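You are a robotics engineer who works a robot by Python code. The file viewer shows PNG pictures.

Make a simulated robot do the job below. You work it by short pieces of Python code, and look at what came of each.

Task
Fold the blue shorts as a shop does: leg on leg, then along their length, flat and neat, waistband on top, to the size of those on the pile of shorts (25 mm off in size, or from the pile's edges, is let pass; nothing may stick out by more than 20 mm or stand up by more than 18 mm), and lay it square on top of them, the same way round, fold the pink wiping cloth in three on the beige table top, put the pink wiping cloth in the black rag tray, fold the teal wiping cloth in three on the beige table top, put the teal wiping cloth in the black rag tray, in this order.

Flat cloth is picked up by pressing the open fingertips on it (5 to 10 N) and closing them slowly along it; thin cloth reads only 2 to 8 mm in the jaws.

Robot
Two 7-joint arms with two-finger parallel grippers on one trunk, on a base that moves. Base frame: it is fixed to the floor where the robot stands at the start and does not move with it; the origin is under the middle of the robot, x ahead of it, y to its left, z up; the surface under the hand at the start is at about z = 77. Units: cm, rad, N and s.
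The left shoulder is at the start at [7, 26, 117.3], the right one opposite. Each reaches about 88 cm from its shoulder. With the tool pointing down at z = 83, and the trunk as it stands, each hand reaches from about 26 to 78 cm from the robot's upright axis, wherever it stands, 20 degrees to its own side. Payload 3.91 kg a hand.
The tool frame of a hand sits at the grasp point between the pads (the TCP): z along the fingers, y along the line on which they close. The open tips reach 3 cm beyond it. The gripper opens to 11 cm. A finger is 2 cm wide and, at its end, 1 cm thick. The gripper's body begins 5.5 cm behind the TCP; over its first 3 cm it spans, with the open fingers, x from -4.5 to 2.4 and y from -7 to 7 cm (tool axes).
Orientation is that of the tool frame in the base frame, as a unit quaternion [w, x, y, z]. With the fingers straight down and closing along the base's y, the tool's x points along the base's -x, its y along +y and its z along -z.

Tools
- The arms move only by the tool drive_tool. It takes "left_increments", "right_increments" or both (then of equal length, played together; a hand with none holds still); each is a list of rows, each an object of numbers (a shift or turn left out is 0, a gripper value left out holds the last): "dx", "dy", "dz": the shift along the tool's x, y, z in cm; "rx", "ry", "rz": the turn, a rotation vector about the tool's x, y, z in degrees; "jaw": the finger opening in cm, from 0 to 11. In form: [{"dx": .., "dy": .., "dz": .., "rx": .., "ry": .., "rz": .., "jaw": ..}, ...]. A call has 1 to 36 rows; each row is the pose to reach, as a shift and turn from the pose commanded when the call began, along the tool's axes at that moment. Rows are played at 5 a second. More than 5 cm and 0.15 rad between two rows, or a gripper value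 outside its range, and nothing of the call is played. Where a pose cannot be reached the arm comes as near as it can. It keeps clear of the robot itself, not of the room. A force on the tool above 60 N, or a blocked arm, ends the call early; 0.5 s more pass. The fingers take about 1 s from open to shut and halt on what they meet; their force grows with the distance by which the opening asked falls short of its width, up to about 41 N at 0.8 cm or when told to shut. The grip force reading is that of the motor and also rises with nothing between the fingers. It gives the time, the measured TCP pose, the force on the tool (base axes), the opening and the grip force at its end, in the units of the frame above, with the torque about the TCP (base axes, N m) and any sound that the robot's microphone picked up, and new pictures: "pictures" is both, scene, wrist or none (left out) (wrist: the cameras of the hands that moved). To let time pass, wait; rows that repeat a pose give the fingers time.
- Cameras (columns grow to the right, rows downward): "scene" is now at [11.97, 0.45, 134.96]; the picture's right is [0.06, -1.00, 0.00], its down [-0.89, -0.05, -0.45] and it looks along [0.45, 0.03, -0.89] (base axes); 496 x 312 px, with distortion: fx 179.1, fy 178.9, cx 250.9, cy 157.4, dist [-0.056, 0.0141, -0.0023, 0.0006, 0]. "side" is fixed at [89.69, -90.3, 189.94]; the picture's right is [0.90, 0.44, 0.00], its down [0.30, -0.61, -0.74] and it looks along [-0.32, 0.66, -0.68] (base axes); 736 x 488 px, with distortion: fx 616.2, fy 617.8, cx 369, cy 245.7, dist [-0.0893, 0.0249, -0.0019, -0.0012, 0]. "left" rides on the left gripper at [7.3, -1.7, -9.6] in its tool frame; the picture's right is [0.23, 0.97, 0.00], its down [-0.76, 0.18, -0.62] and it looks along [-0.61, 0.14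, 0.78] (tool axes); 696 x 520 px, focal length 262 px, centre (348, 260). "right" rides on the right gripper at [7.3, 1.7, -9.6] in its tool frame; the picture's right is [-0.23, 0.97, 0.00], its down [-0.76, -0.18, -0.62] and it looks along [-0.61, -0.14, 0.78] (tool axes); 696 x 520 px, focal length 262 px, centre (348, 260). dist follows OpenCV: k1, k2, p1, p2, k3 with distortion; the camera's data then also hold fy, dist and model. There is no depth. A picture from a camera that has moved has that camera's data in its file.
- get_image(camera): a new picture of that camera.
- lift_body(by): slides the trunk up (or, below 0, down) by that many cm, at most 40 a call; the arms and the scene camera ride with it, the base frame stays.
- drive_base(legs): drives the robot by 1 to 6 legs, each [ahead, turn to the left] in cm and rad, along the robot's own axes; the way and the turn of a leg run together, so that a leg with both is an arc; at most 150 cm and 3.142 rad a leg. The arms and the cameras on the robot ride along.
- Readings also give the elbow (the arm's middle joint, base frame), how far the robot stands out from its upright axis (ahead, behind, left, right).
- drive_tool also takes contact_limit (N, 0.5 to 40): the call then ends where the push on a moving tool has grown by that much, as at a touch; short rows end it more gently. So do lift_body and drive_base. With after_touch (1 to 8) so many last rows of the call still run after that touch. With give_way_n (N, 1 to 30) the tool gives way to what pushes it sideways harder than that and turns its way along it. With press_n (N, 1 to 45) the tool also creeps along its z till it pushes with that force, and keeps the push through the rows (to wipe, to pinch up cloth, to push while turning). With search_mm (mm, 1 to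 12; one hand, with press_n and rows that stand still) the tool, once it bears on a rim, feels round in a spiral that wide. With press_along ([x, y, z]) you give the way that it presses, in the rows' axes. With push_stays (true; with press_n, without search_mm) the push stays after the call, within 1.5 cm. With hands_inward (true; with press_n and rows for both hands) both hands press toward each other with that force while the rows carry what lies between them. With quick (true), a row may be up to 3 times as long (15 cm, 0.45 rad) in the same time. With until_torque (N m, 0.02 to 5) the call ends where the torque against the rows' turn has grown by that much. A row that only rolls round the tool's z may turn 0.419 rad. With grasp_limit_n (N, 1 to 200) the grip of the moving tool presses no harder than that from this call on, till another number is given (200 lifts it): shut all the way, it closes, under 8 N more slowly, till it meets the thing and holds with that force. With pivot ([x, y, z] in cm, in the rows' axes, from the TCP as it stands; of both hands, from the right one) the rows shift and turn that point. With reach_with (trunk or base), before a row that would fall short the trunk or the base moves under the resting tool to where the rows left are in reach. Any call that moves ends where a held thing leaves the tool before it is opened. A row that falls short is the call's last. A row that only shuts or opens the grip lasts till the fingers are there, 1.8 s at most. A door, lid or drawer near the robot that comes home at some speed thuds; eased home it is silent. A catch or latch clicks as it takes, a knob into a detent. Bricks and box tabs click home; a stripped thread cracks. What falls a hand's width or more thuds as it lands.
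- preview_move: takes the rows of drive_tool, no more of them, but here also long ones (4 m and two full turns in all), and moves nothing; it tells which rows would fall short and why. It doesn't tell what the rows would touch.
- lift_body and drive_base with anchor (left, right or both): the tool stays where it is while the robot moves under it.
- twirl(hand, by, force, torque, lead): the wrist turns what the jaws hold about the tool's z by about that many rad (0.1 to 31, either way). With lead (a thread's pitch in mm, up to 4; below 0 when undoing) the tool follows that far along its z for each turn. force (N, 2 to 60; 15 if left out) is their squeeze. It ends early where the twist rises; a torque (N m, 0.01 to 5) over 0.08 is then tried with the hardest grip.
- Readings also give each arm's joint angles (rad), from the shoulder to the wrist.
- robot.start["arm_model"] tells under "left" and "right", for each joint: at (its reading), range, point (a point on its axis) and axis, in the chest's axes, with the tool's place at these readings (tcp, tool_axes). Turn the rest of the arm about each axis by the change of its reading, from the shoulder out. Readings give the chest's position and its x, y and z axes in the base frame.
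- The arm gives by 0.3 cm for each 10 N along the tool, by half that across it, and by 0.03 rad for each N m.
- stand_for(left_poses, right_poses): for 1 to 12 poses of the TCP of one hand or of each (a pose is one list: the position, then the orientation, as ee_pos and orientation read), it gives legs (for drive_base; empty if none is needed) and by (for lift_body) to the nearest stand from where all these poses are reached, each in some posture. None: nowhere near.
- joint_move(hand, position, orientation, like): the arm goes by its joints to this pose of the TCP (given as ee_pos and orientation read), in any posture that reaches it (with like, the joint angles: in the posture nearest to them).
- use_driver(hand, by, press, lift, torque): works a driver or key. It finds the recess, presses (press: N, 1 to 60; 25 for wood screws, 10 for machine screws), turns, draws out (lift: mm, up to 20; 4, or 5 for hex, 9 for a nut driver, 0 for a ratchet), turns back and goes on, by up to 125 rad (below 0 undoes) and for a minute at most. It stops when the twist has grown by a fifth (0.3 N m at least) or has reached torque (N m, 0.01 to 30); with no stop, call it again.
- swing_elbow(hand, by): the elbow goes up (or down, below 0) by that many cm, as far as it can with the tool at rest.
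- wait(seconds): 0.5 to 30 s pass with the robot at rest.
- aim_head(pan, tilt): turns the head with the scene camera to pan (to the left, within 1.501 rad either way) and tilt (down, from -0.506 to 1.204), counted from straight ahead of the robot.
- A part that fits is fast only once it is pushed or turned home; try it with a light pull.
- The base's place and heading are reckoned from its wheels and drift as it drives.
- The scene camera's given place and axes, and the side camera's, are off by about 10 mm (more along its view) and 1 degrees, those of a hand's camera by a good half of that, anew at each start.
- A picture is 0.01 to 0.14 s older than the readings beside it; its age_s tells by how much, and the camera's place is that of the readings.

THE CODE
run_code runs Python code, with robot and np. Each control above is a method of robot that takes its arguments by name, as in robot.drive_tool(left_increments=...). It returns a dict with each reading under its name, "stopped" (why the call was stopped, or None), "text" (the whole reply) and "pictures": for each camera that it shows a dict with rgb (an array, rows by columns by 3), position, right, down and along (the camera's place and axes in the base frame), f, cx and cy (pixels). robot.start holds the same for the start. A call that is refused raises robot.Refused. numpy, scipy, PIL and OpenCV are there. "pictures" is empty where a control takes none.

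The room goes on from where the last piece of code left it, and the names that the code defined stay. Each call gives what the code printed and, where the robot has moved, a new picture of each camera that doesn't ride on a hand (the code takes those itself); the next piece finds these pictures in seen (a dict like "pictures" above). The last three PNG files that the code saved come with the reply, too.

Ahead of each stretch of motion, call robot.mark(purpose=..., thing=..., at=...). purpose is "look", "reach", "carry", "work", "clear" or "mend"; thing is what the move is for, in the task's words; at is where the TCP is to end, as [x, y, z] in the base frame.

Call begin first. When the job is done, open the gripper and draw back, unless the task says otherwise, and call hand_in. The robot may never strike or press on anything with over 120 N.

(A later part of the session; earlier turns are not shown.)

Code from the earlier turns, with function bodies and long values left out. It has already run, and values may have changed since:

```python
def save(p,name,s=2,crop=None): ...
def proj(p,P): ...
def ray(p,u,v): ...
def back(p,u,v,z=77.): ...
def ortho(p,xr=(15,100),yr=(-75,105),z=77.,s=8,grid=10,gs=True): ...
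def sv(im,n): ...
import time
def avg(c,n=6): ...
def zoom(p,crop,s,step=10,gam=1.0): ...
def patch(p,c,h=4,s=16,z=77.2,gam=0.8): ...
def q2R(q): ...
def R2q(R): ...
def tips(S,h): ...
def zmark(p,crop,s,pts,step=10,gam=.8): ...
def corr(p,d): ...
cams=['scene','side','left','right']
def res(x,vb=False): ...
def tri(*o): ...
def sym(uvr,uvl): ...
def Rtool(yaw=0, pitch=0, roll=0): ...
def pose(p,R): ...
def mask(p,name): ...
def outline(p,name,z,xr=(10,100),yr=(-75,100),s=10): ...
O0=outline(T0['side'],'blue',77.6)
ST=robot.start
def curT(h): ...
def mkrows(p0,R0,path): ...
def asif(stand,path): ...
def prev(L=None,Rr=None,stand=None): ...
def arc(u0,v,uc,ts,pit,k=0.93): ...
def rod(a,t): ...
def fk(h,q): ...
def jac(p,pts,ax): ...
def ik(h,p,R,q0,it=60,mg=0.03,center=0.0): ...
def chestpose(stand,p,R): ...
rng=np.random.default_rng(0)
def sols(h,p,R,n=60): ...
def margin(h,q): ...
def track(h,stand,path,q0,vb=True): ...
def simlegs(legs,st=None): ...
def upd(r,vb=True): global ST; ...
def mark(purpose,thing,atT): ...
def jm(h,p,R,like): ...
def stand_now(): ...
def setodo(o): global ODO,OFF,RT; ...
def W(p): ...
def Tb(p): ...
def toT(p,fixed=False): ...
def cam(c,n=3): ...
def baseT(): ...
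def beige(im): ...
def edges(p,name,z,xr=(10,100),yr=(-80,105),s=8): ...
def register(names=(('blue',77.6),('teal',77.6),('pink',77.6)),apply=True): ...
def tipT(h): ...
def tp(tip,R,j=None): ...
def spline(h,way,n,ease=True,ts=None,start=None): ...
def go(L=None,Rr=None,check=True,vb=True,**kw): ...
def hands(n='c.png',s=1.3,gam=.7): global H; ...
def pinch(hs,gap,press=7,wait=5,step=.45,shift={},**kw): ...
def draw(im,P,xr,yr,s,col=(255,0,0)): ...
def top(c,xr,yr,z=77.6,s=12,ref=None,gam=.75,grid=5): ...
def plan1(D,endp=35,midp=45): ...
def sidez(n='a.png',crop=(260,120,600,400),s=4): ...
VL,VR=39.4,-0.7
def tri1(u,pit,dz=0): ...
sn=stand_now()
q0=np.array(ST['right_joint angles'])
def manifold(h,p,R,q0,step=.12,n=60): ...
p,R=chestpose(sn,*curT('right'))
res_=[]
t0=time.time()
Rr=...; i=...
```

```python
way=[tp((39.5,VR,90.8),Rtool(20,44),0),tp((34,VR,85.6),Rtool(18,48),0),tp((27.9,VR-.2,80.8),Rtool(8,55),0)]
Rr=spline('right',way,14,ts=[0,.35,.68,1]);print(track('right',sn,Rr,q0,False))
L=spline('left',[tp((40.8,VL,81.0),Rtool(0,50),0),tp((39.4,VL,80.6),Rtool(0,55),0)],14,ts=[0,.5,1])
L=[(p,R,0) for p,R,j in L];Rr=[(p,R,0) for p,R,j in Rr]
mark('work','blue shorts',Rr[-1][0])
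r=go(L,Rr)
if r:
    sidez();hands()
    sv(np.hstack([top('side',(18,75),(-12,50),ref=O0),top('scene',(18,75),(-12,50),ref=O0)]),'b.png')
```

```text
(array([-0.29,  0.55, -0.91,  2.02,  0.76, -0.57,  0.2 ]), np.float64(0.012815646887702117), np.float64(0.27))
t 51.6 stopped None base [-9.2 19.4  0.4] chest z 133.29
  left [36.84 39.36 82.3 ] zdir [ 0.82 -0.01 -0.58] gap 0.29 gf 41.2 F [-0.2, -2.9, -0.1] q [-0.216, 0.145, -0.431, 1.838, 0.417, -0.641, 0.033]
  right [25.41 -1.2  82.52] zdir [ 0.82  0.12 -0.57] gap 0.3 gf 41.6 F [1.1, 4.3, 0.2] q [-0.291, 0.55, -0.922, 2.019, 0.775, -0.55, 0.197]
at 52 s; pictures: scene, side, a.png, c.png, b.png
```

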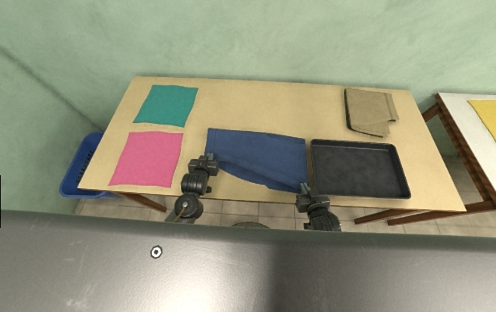

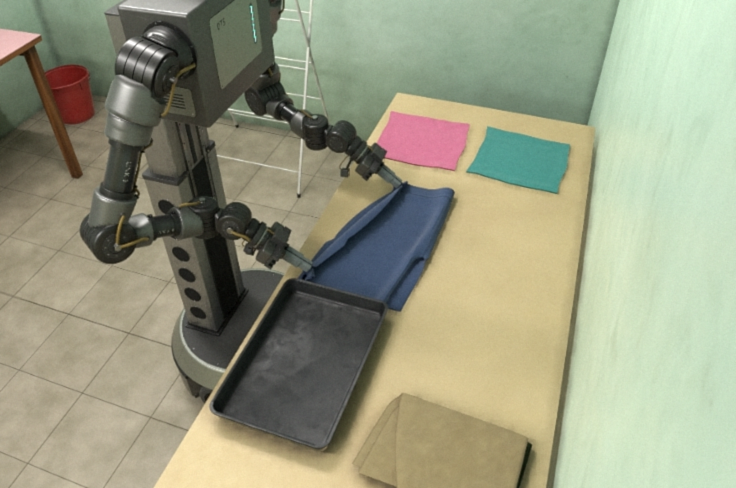

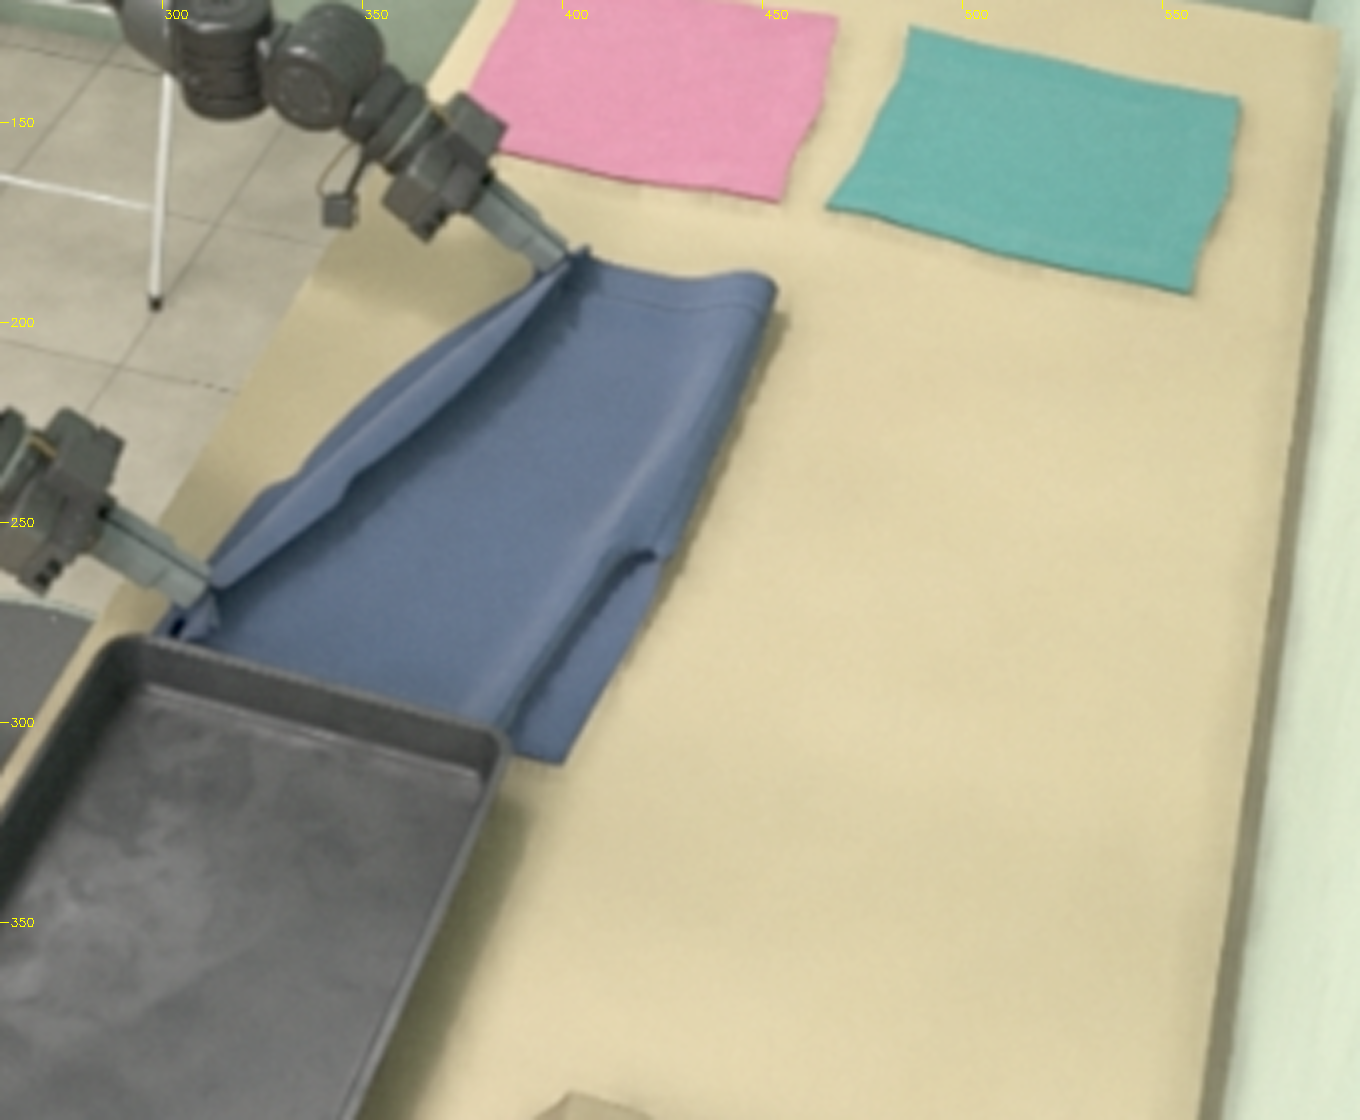

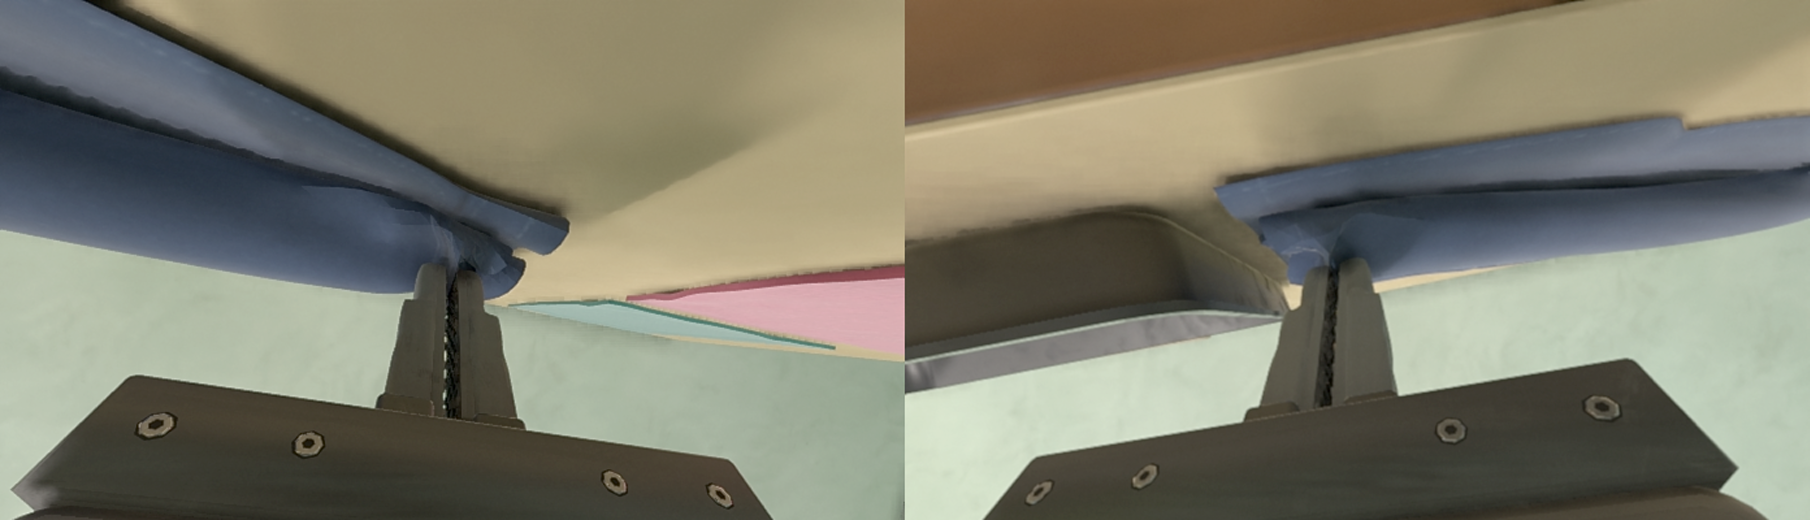

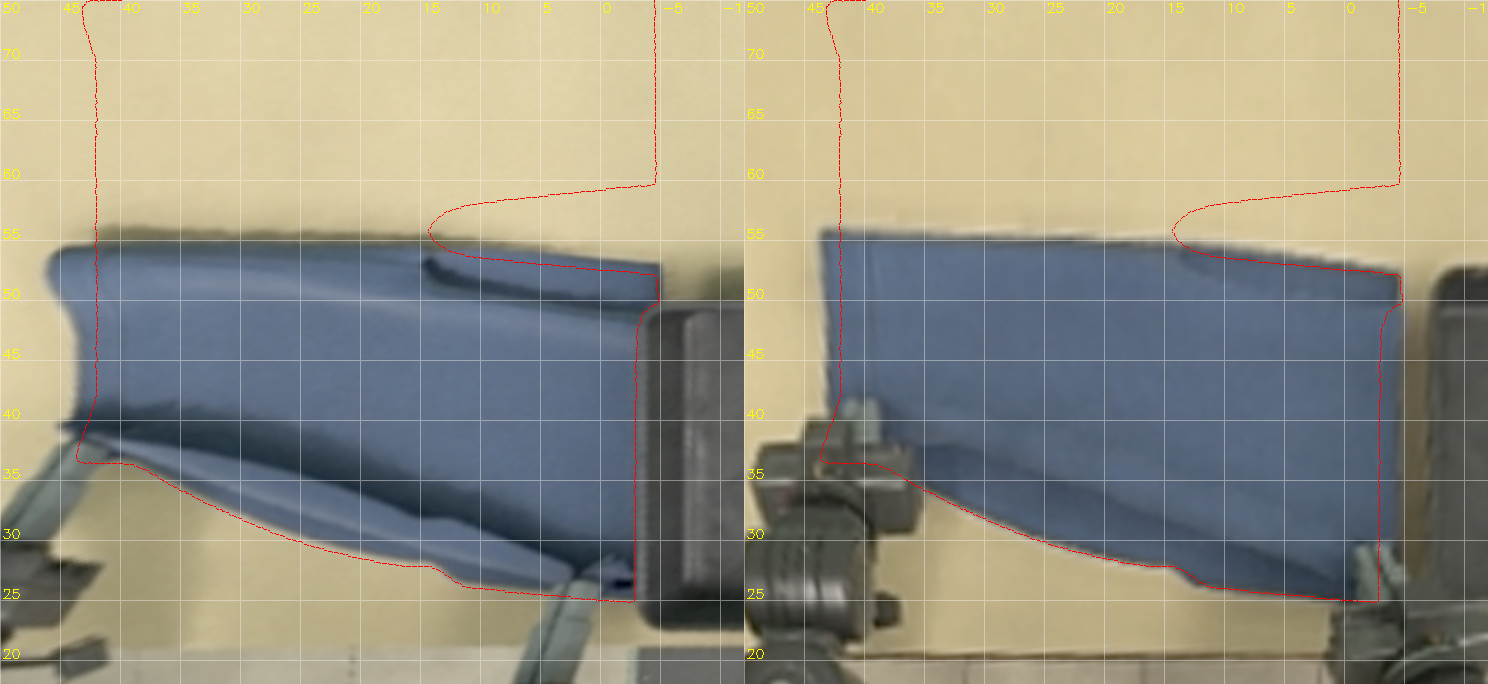

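```python
sn=stand_now()
def TL(u,h,pit,yaw=0):return tp((u,VL,77.5+h),Rtool(yaw,pit),0)
def TR(u,h,pit,yaw=8):return tp((u,VR,77.5+h),Rtool(yaw,pit),0)
upL=[TL(41.3,3.8,56),TL(43,6,60),TL(49.5,13.2,68),TL(55.5,18.3,72)]
upR=[TR(34,8.6,60),TR(42.5,17.8,68),TR(49.5,25,74),TR(55.5,30.1,78)]
ts=[0,.25,.55,.8,1]
L=spline('left',upL,15,ts=ts);Rr=spline('right',upR,15,ts=ts)
dL=[TL(50,11,68),TL(43.3,4.4,58)];dR=[TR(50,22.8,74),TR(43.3,16.2,68)]
L+=spline('left',dL,11,start=L[-1]);Rr+=spline('right',dR,11,start=Rr[-1])
L=[(p,R,0) for p,R,j in L];Rr=[(p,R,0) for p,R,j in Rr]
print(track('right',sn,Rr,np.array(ST['right_joint angles']),False),track('left',sn,L,np.array(ST['left_joint angles']),False))
print(max(np.linalg.norm(a[0]+3*a[1][:,2]-b[0]-3*b[1][:,2]) for a,b in zip(L,Rr)))
mark('mend','blue shorts',Rr[-1][0])
r=go(L,Rr)
if r:
    sidez();hands()
    sv(np.hstack([top('side',(18,75),(-12,50),ref=O0),top('scene',(18,75),(-12,50),ref=O0)]),'b.png')
```

```text
(array([ 0.04,  0.54, -0.83,  2.08,  0.65, -0.73,  0.26]), np.float64(0.019735060451137137), np.float64(0.37)) (array([-0.13,  0.13, -0.42,  1.77,  0.39, -0.61,  0.06]), np.float64(0.017218366619045827), np.float64(0.51))
41.990973470728335
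t 57.8 stopped None base [-9.2 19.4  0.4] chest z 133.23
  left [40.81 39.47 83.57] zdir [ 0.85 -0.   -0.53] gap 0.27 gf 40.5 F [0.8, -2.1, 0.3] q [-0.14, 0.124, -0.401, 1.784, 0.38, -0.614, 0.054]
  right [40.7  -1.25 94.73] zdir [ 0.92  0.13 -0.38] gap 0.3 gf 41.4 F [0.0, 2.3, -0.3] q [0.038, 0.548, -0.834, 2.087, 0.656, -0.733, 0.258]
at 58 s; pictures: scene, side, a.png, c.png, b.png
```

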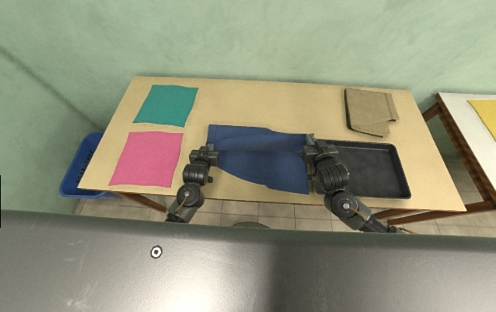

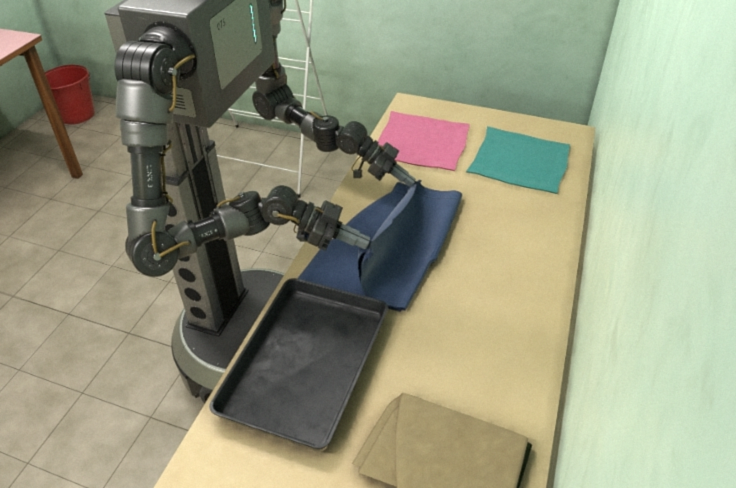

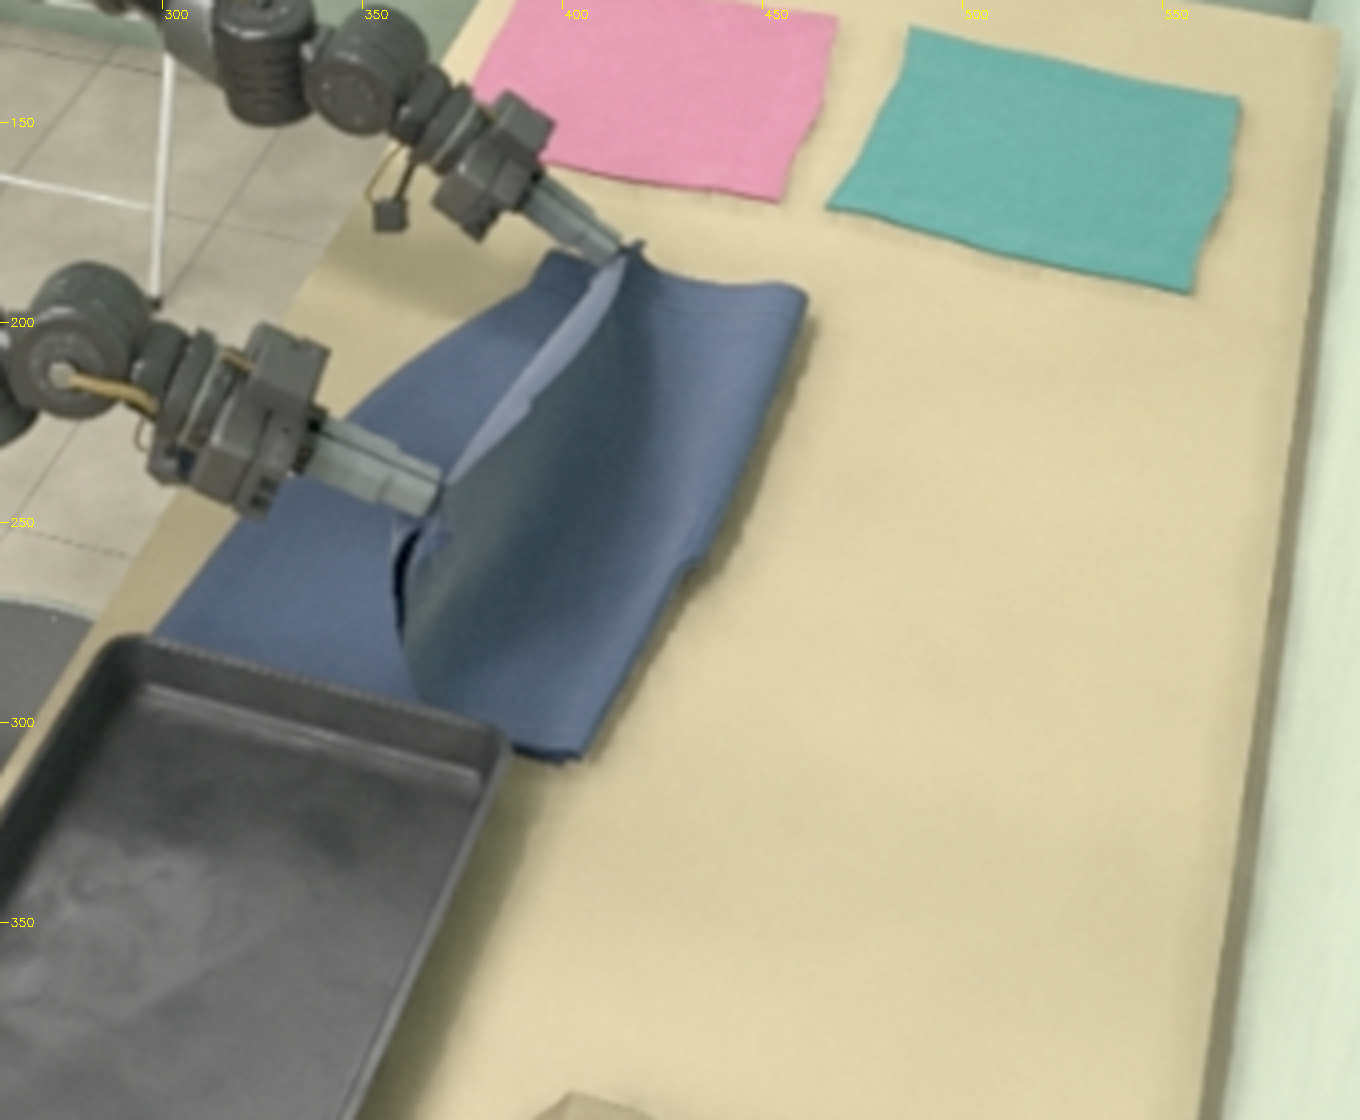

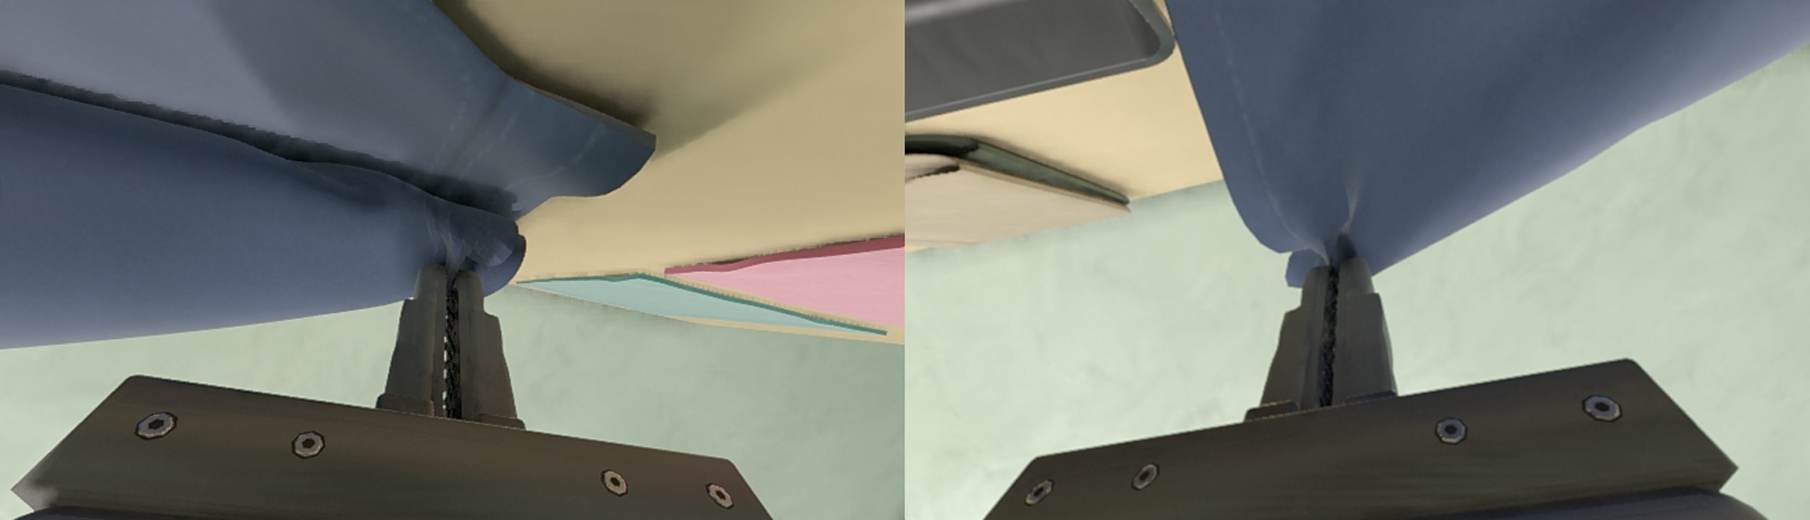

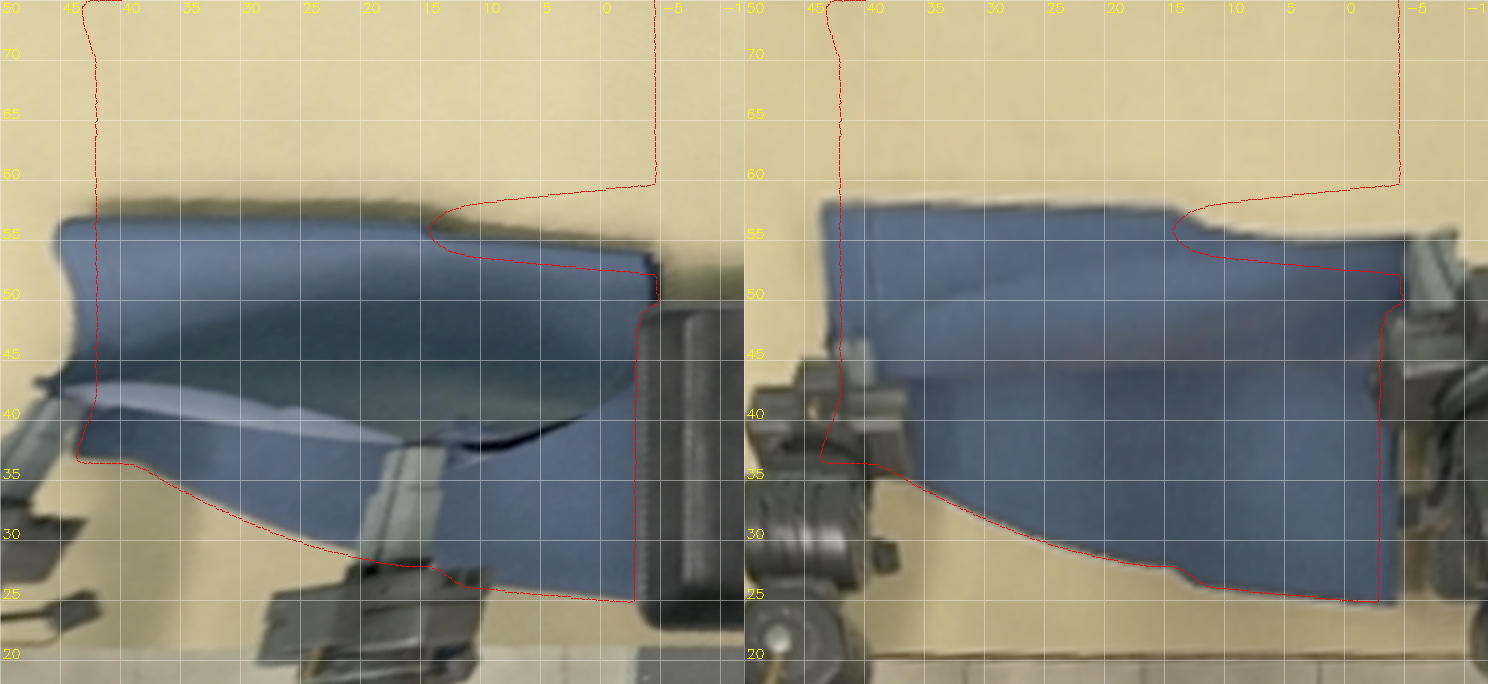

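```python
L=spline('left',[TL(41.9,3.6,57),TL(40.6,3.1,56)],10,ts=[0,.5,1])
Rr=spline('right',[TR(37,9.2,64),TR(30.3,3.3,60)],10,ts=[0,.5,1])
L=[(p,R,0) for p,R,j in L];Rr=[(p,R,0) for p,R,j in Rr]
mark('work','blue shorts',Rr[-1][0])
r=go(L,Rr)
if r:
    sidez();hands()
    sv(np.hstack([top('side',(18,75),(-12,50),ref=O0),top('scene',(18,75),(-12,50),ref=O0)]),'b.png')
```

```text
t 60.5 stopped None base [-9.2 19.4  0.4] chest z 133.24
  left [38.15 39.42 82.2 ] zdir [ 0.83  0.   -0.55] gap 0.27 gf 40.7 F [0.0, -1.6, 0.1] q [-0.195, 0.127, -0.412, 1.801, 0.401, -0.602, 0.037]
  right [27.7  -1.06 82.29] zdir [ 0.86  0.12 -0.5 ] gap 0.3 gf 40.6 F [0.6, 2.5, 0.3] q [-0.246, 0.539, -0.934, 1.946, 0.771, -0.457, 0.248]
at 61 s; pictures: scene, side, a.png, c.png, b.png
```

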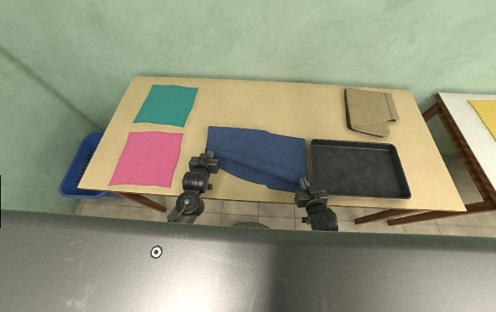

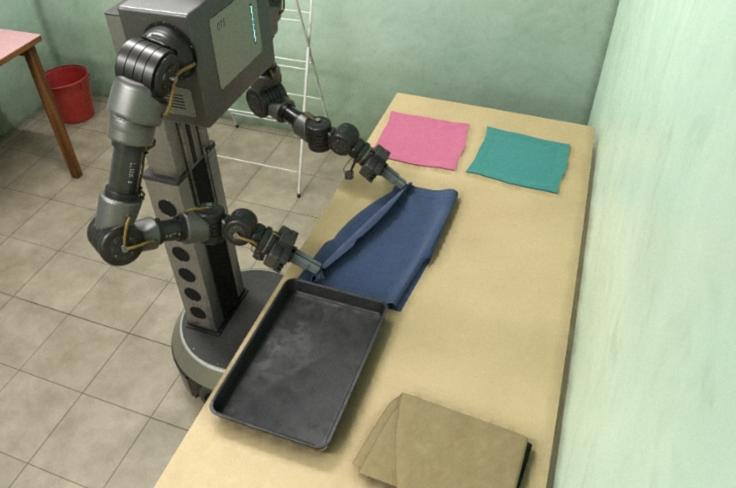

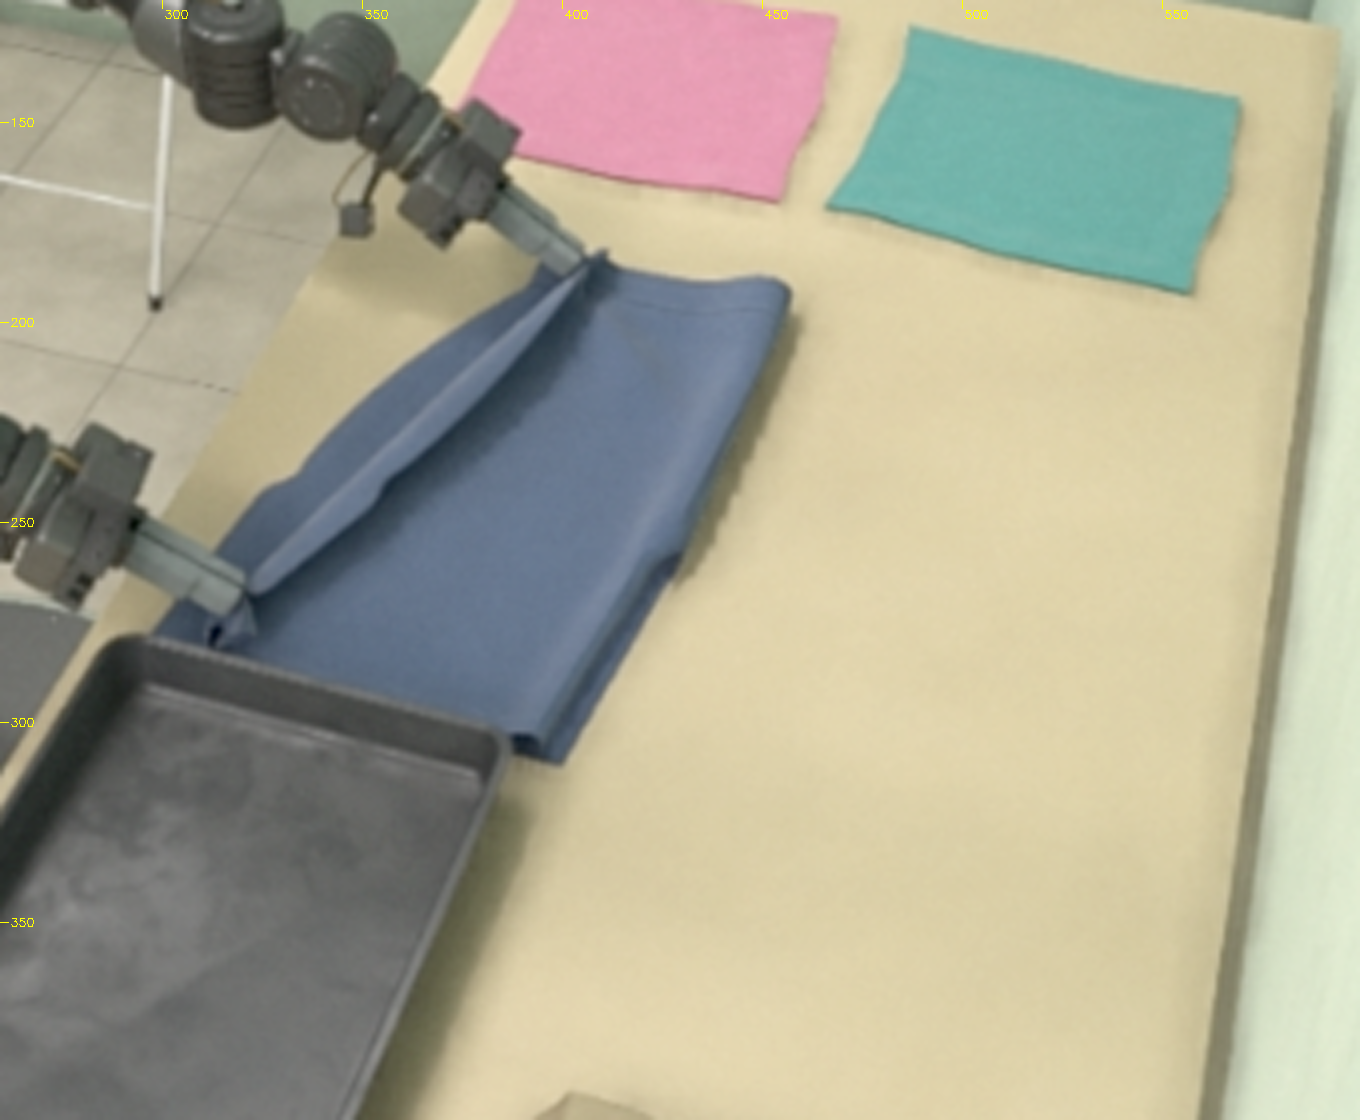

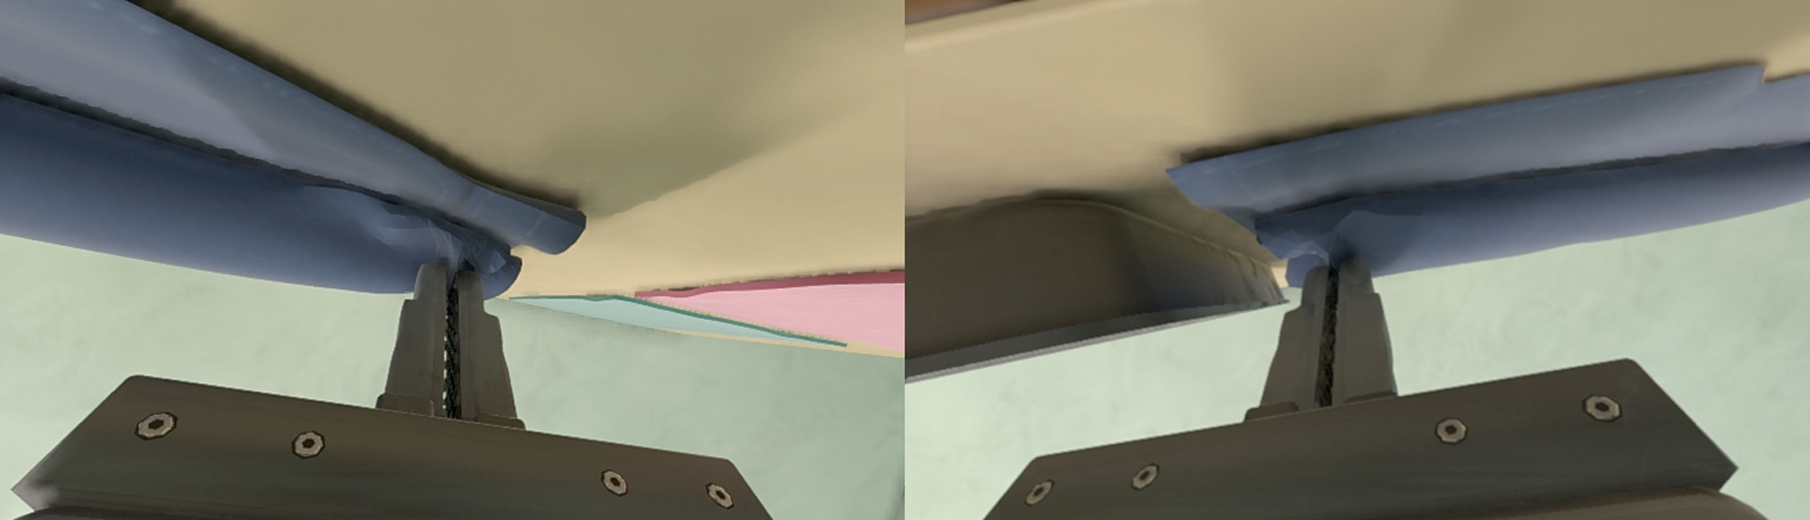

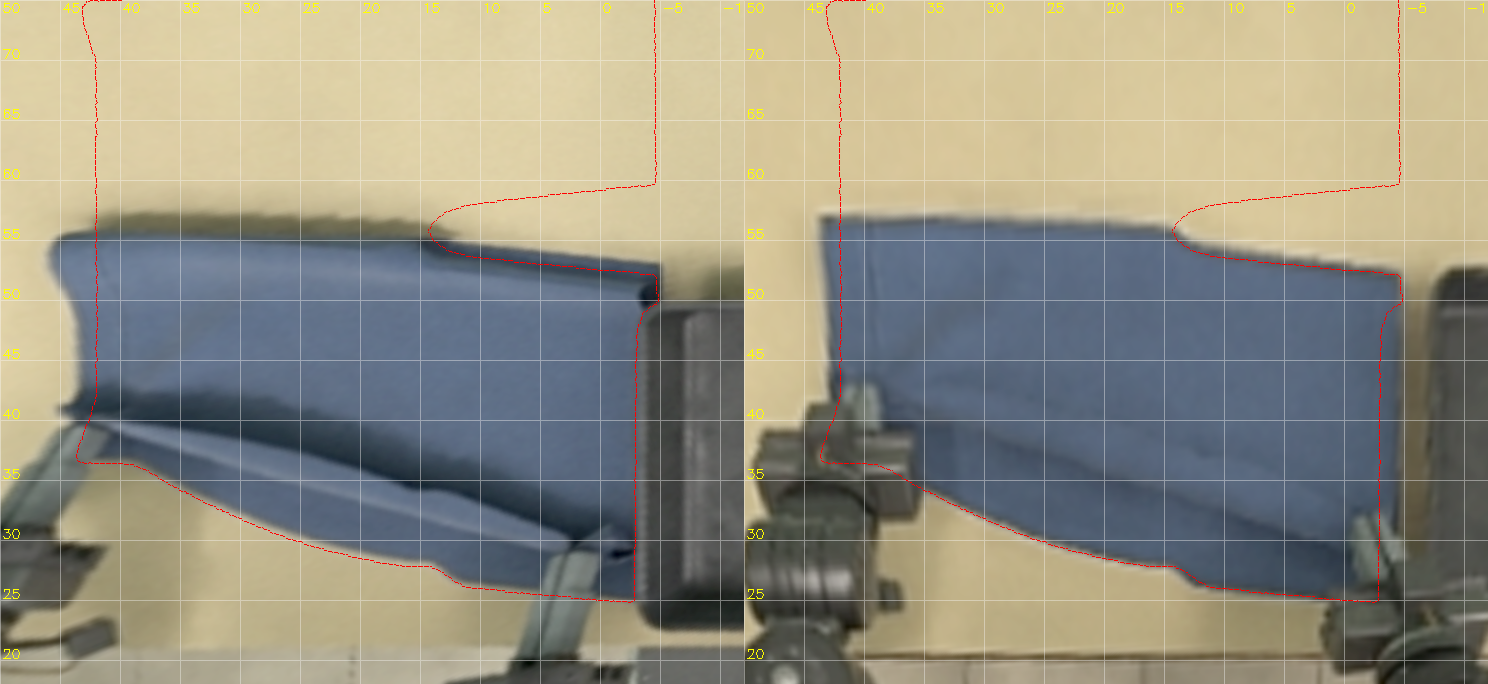

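```python
def release(h,jaw,vec,n=7,hold=2,R2=None):
    p,R=curT(h);pa=[(p,R,jaw*.5)]+[(p,R,jaw)]*(hold-1)
    return pa+spline(h,[(p+np.array(vec),R if R2 is None else R2,jaw)],n,start=pa[-1])
L=release('left',3,(-7,0,6));Rr=release('right',3,(-7.5,0,6))
mark('clear','blue shorts',Rr[-1][0])
r=go(L,Rr)
if r:
    sidez();hands()
    sv(np.hstack([top('side',(18,75),(-12,50),ref=O0),top('scene',(18,75),(-12,50),ref=O0)]),'b.png')
```

```text
t 63.5 stopped None base [-9.2 19.4  0.4] chest z 133.19
  left [31.16 39.43 88.28] zdir [ 0.83 -0.   -0.56] gap 2.96 gf 0.1 F [0.3, 0.0, 0.1] q [-0.375, 0.127, -0.445, 2.135, 0.548, -0.723, -0.166]
  right [20.21 -1.1  88.31] zdir [ 0.86  0.12 -0.5 ] gap 3.0 gf 0.1 F [-0.1, 0.6, 0.3] q [-0.445, 0.567, -0.972, 2.236, 0.951, -0.433, -0.021]
at 64 s; pictures: scene, side, a.png, c.png, b.png
```

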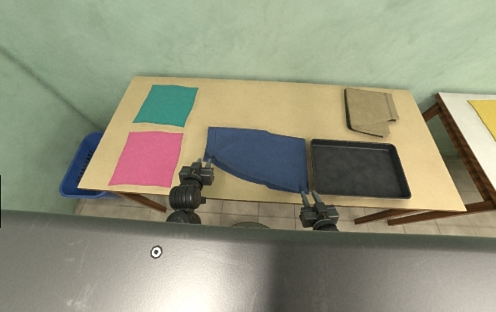

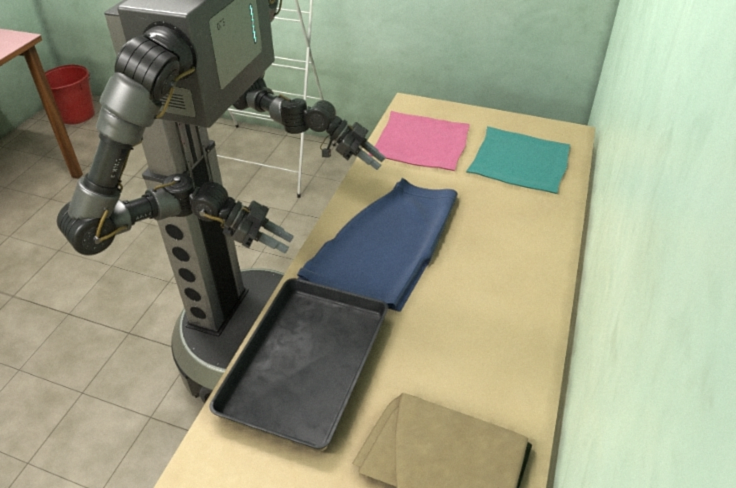

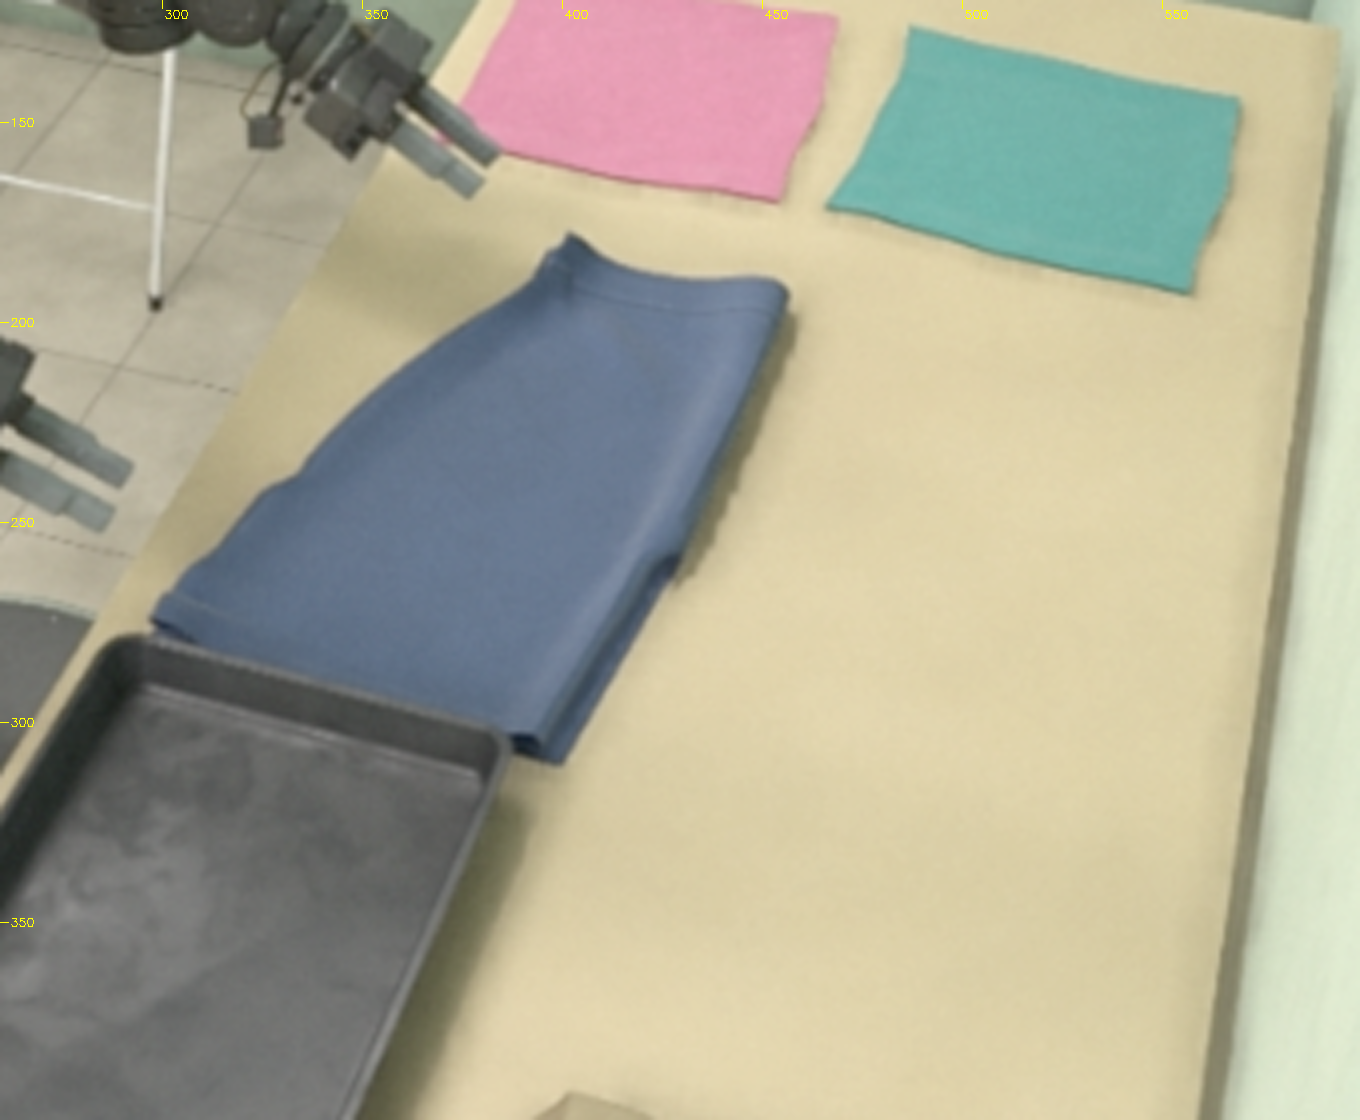

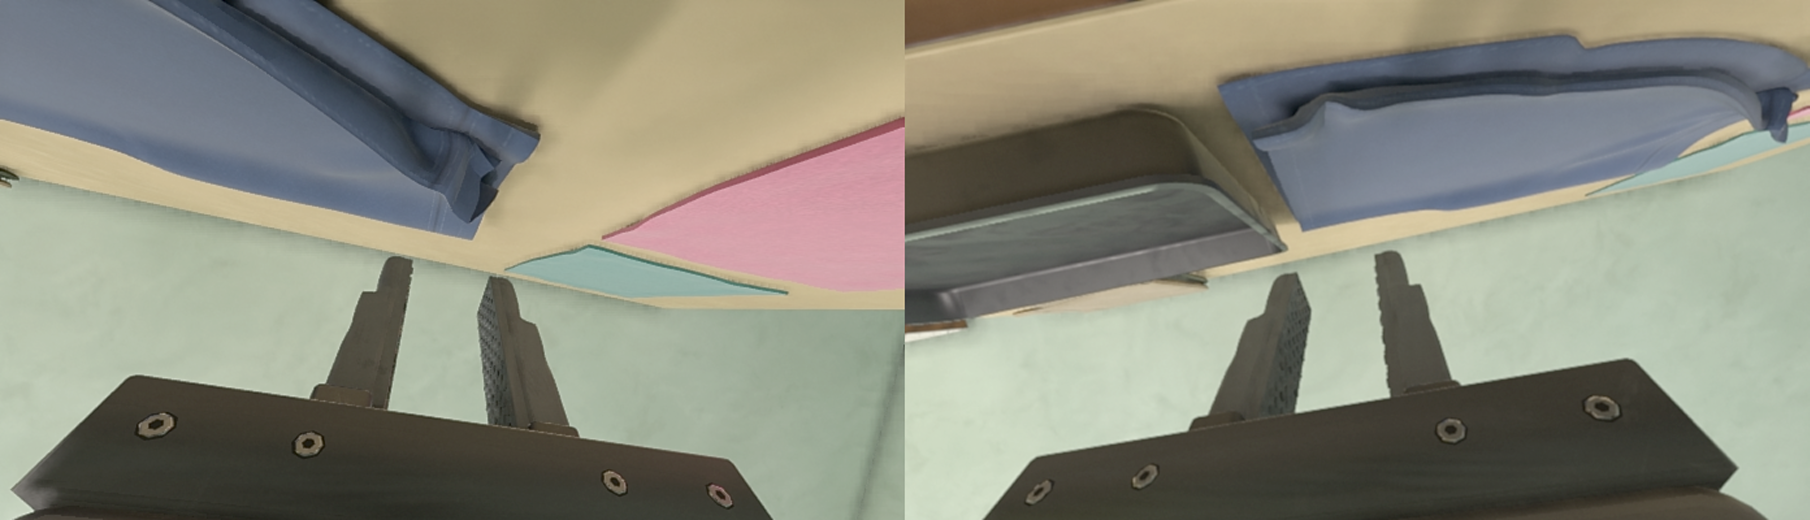

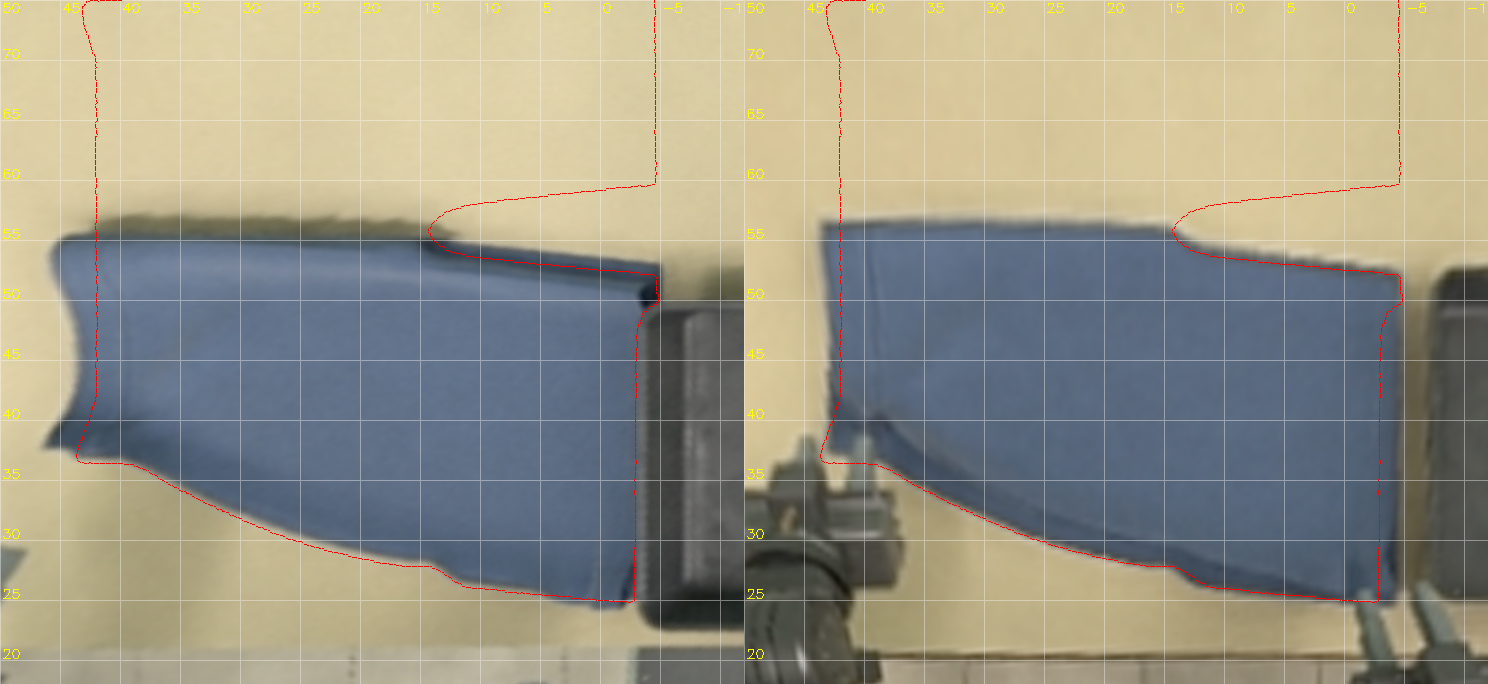

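```python
V={c:cam(c,4) for c in cams}
sv(zoom(V['left'],(240,50,460,220),6,20,.55),'a.png')
sv(zoom(V['right'],(220,0,696,200),3,20,.55),'b.png')
sv(np.hstack([zoom(V['side'],(370,160,470,230),9,10,.55),zoom(V['scene'],(195,120,251,190),9,10,.55)]),'c.png')
```

```text
at 64 s; pictures: a.png, b.png, c.png
```

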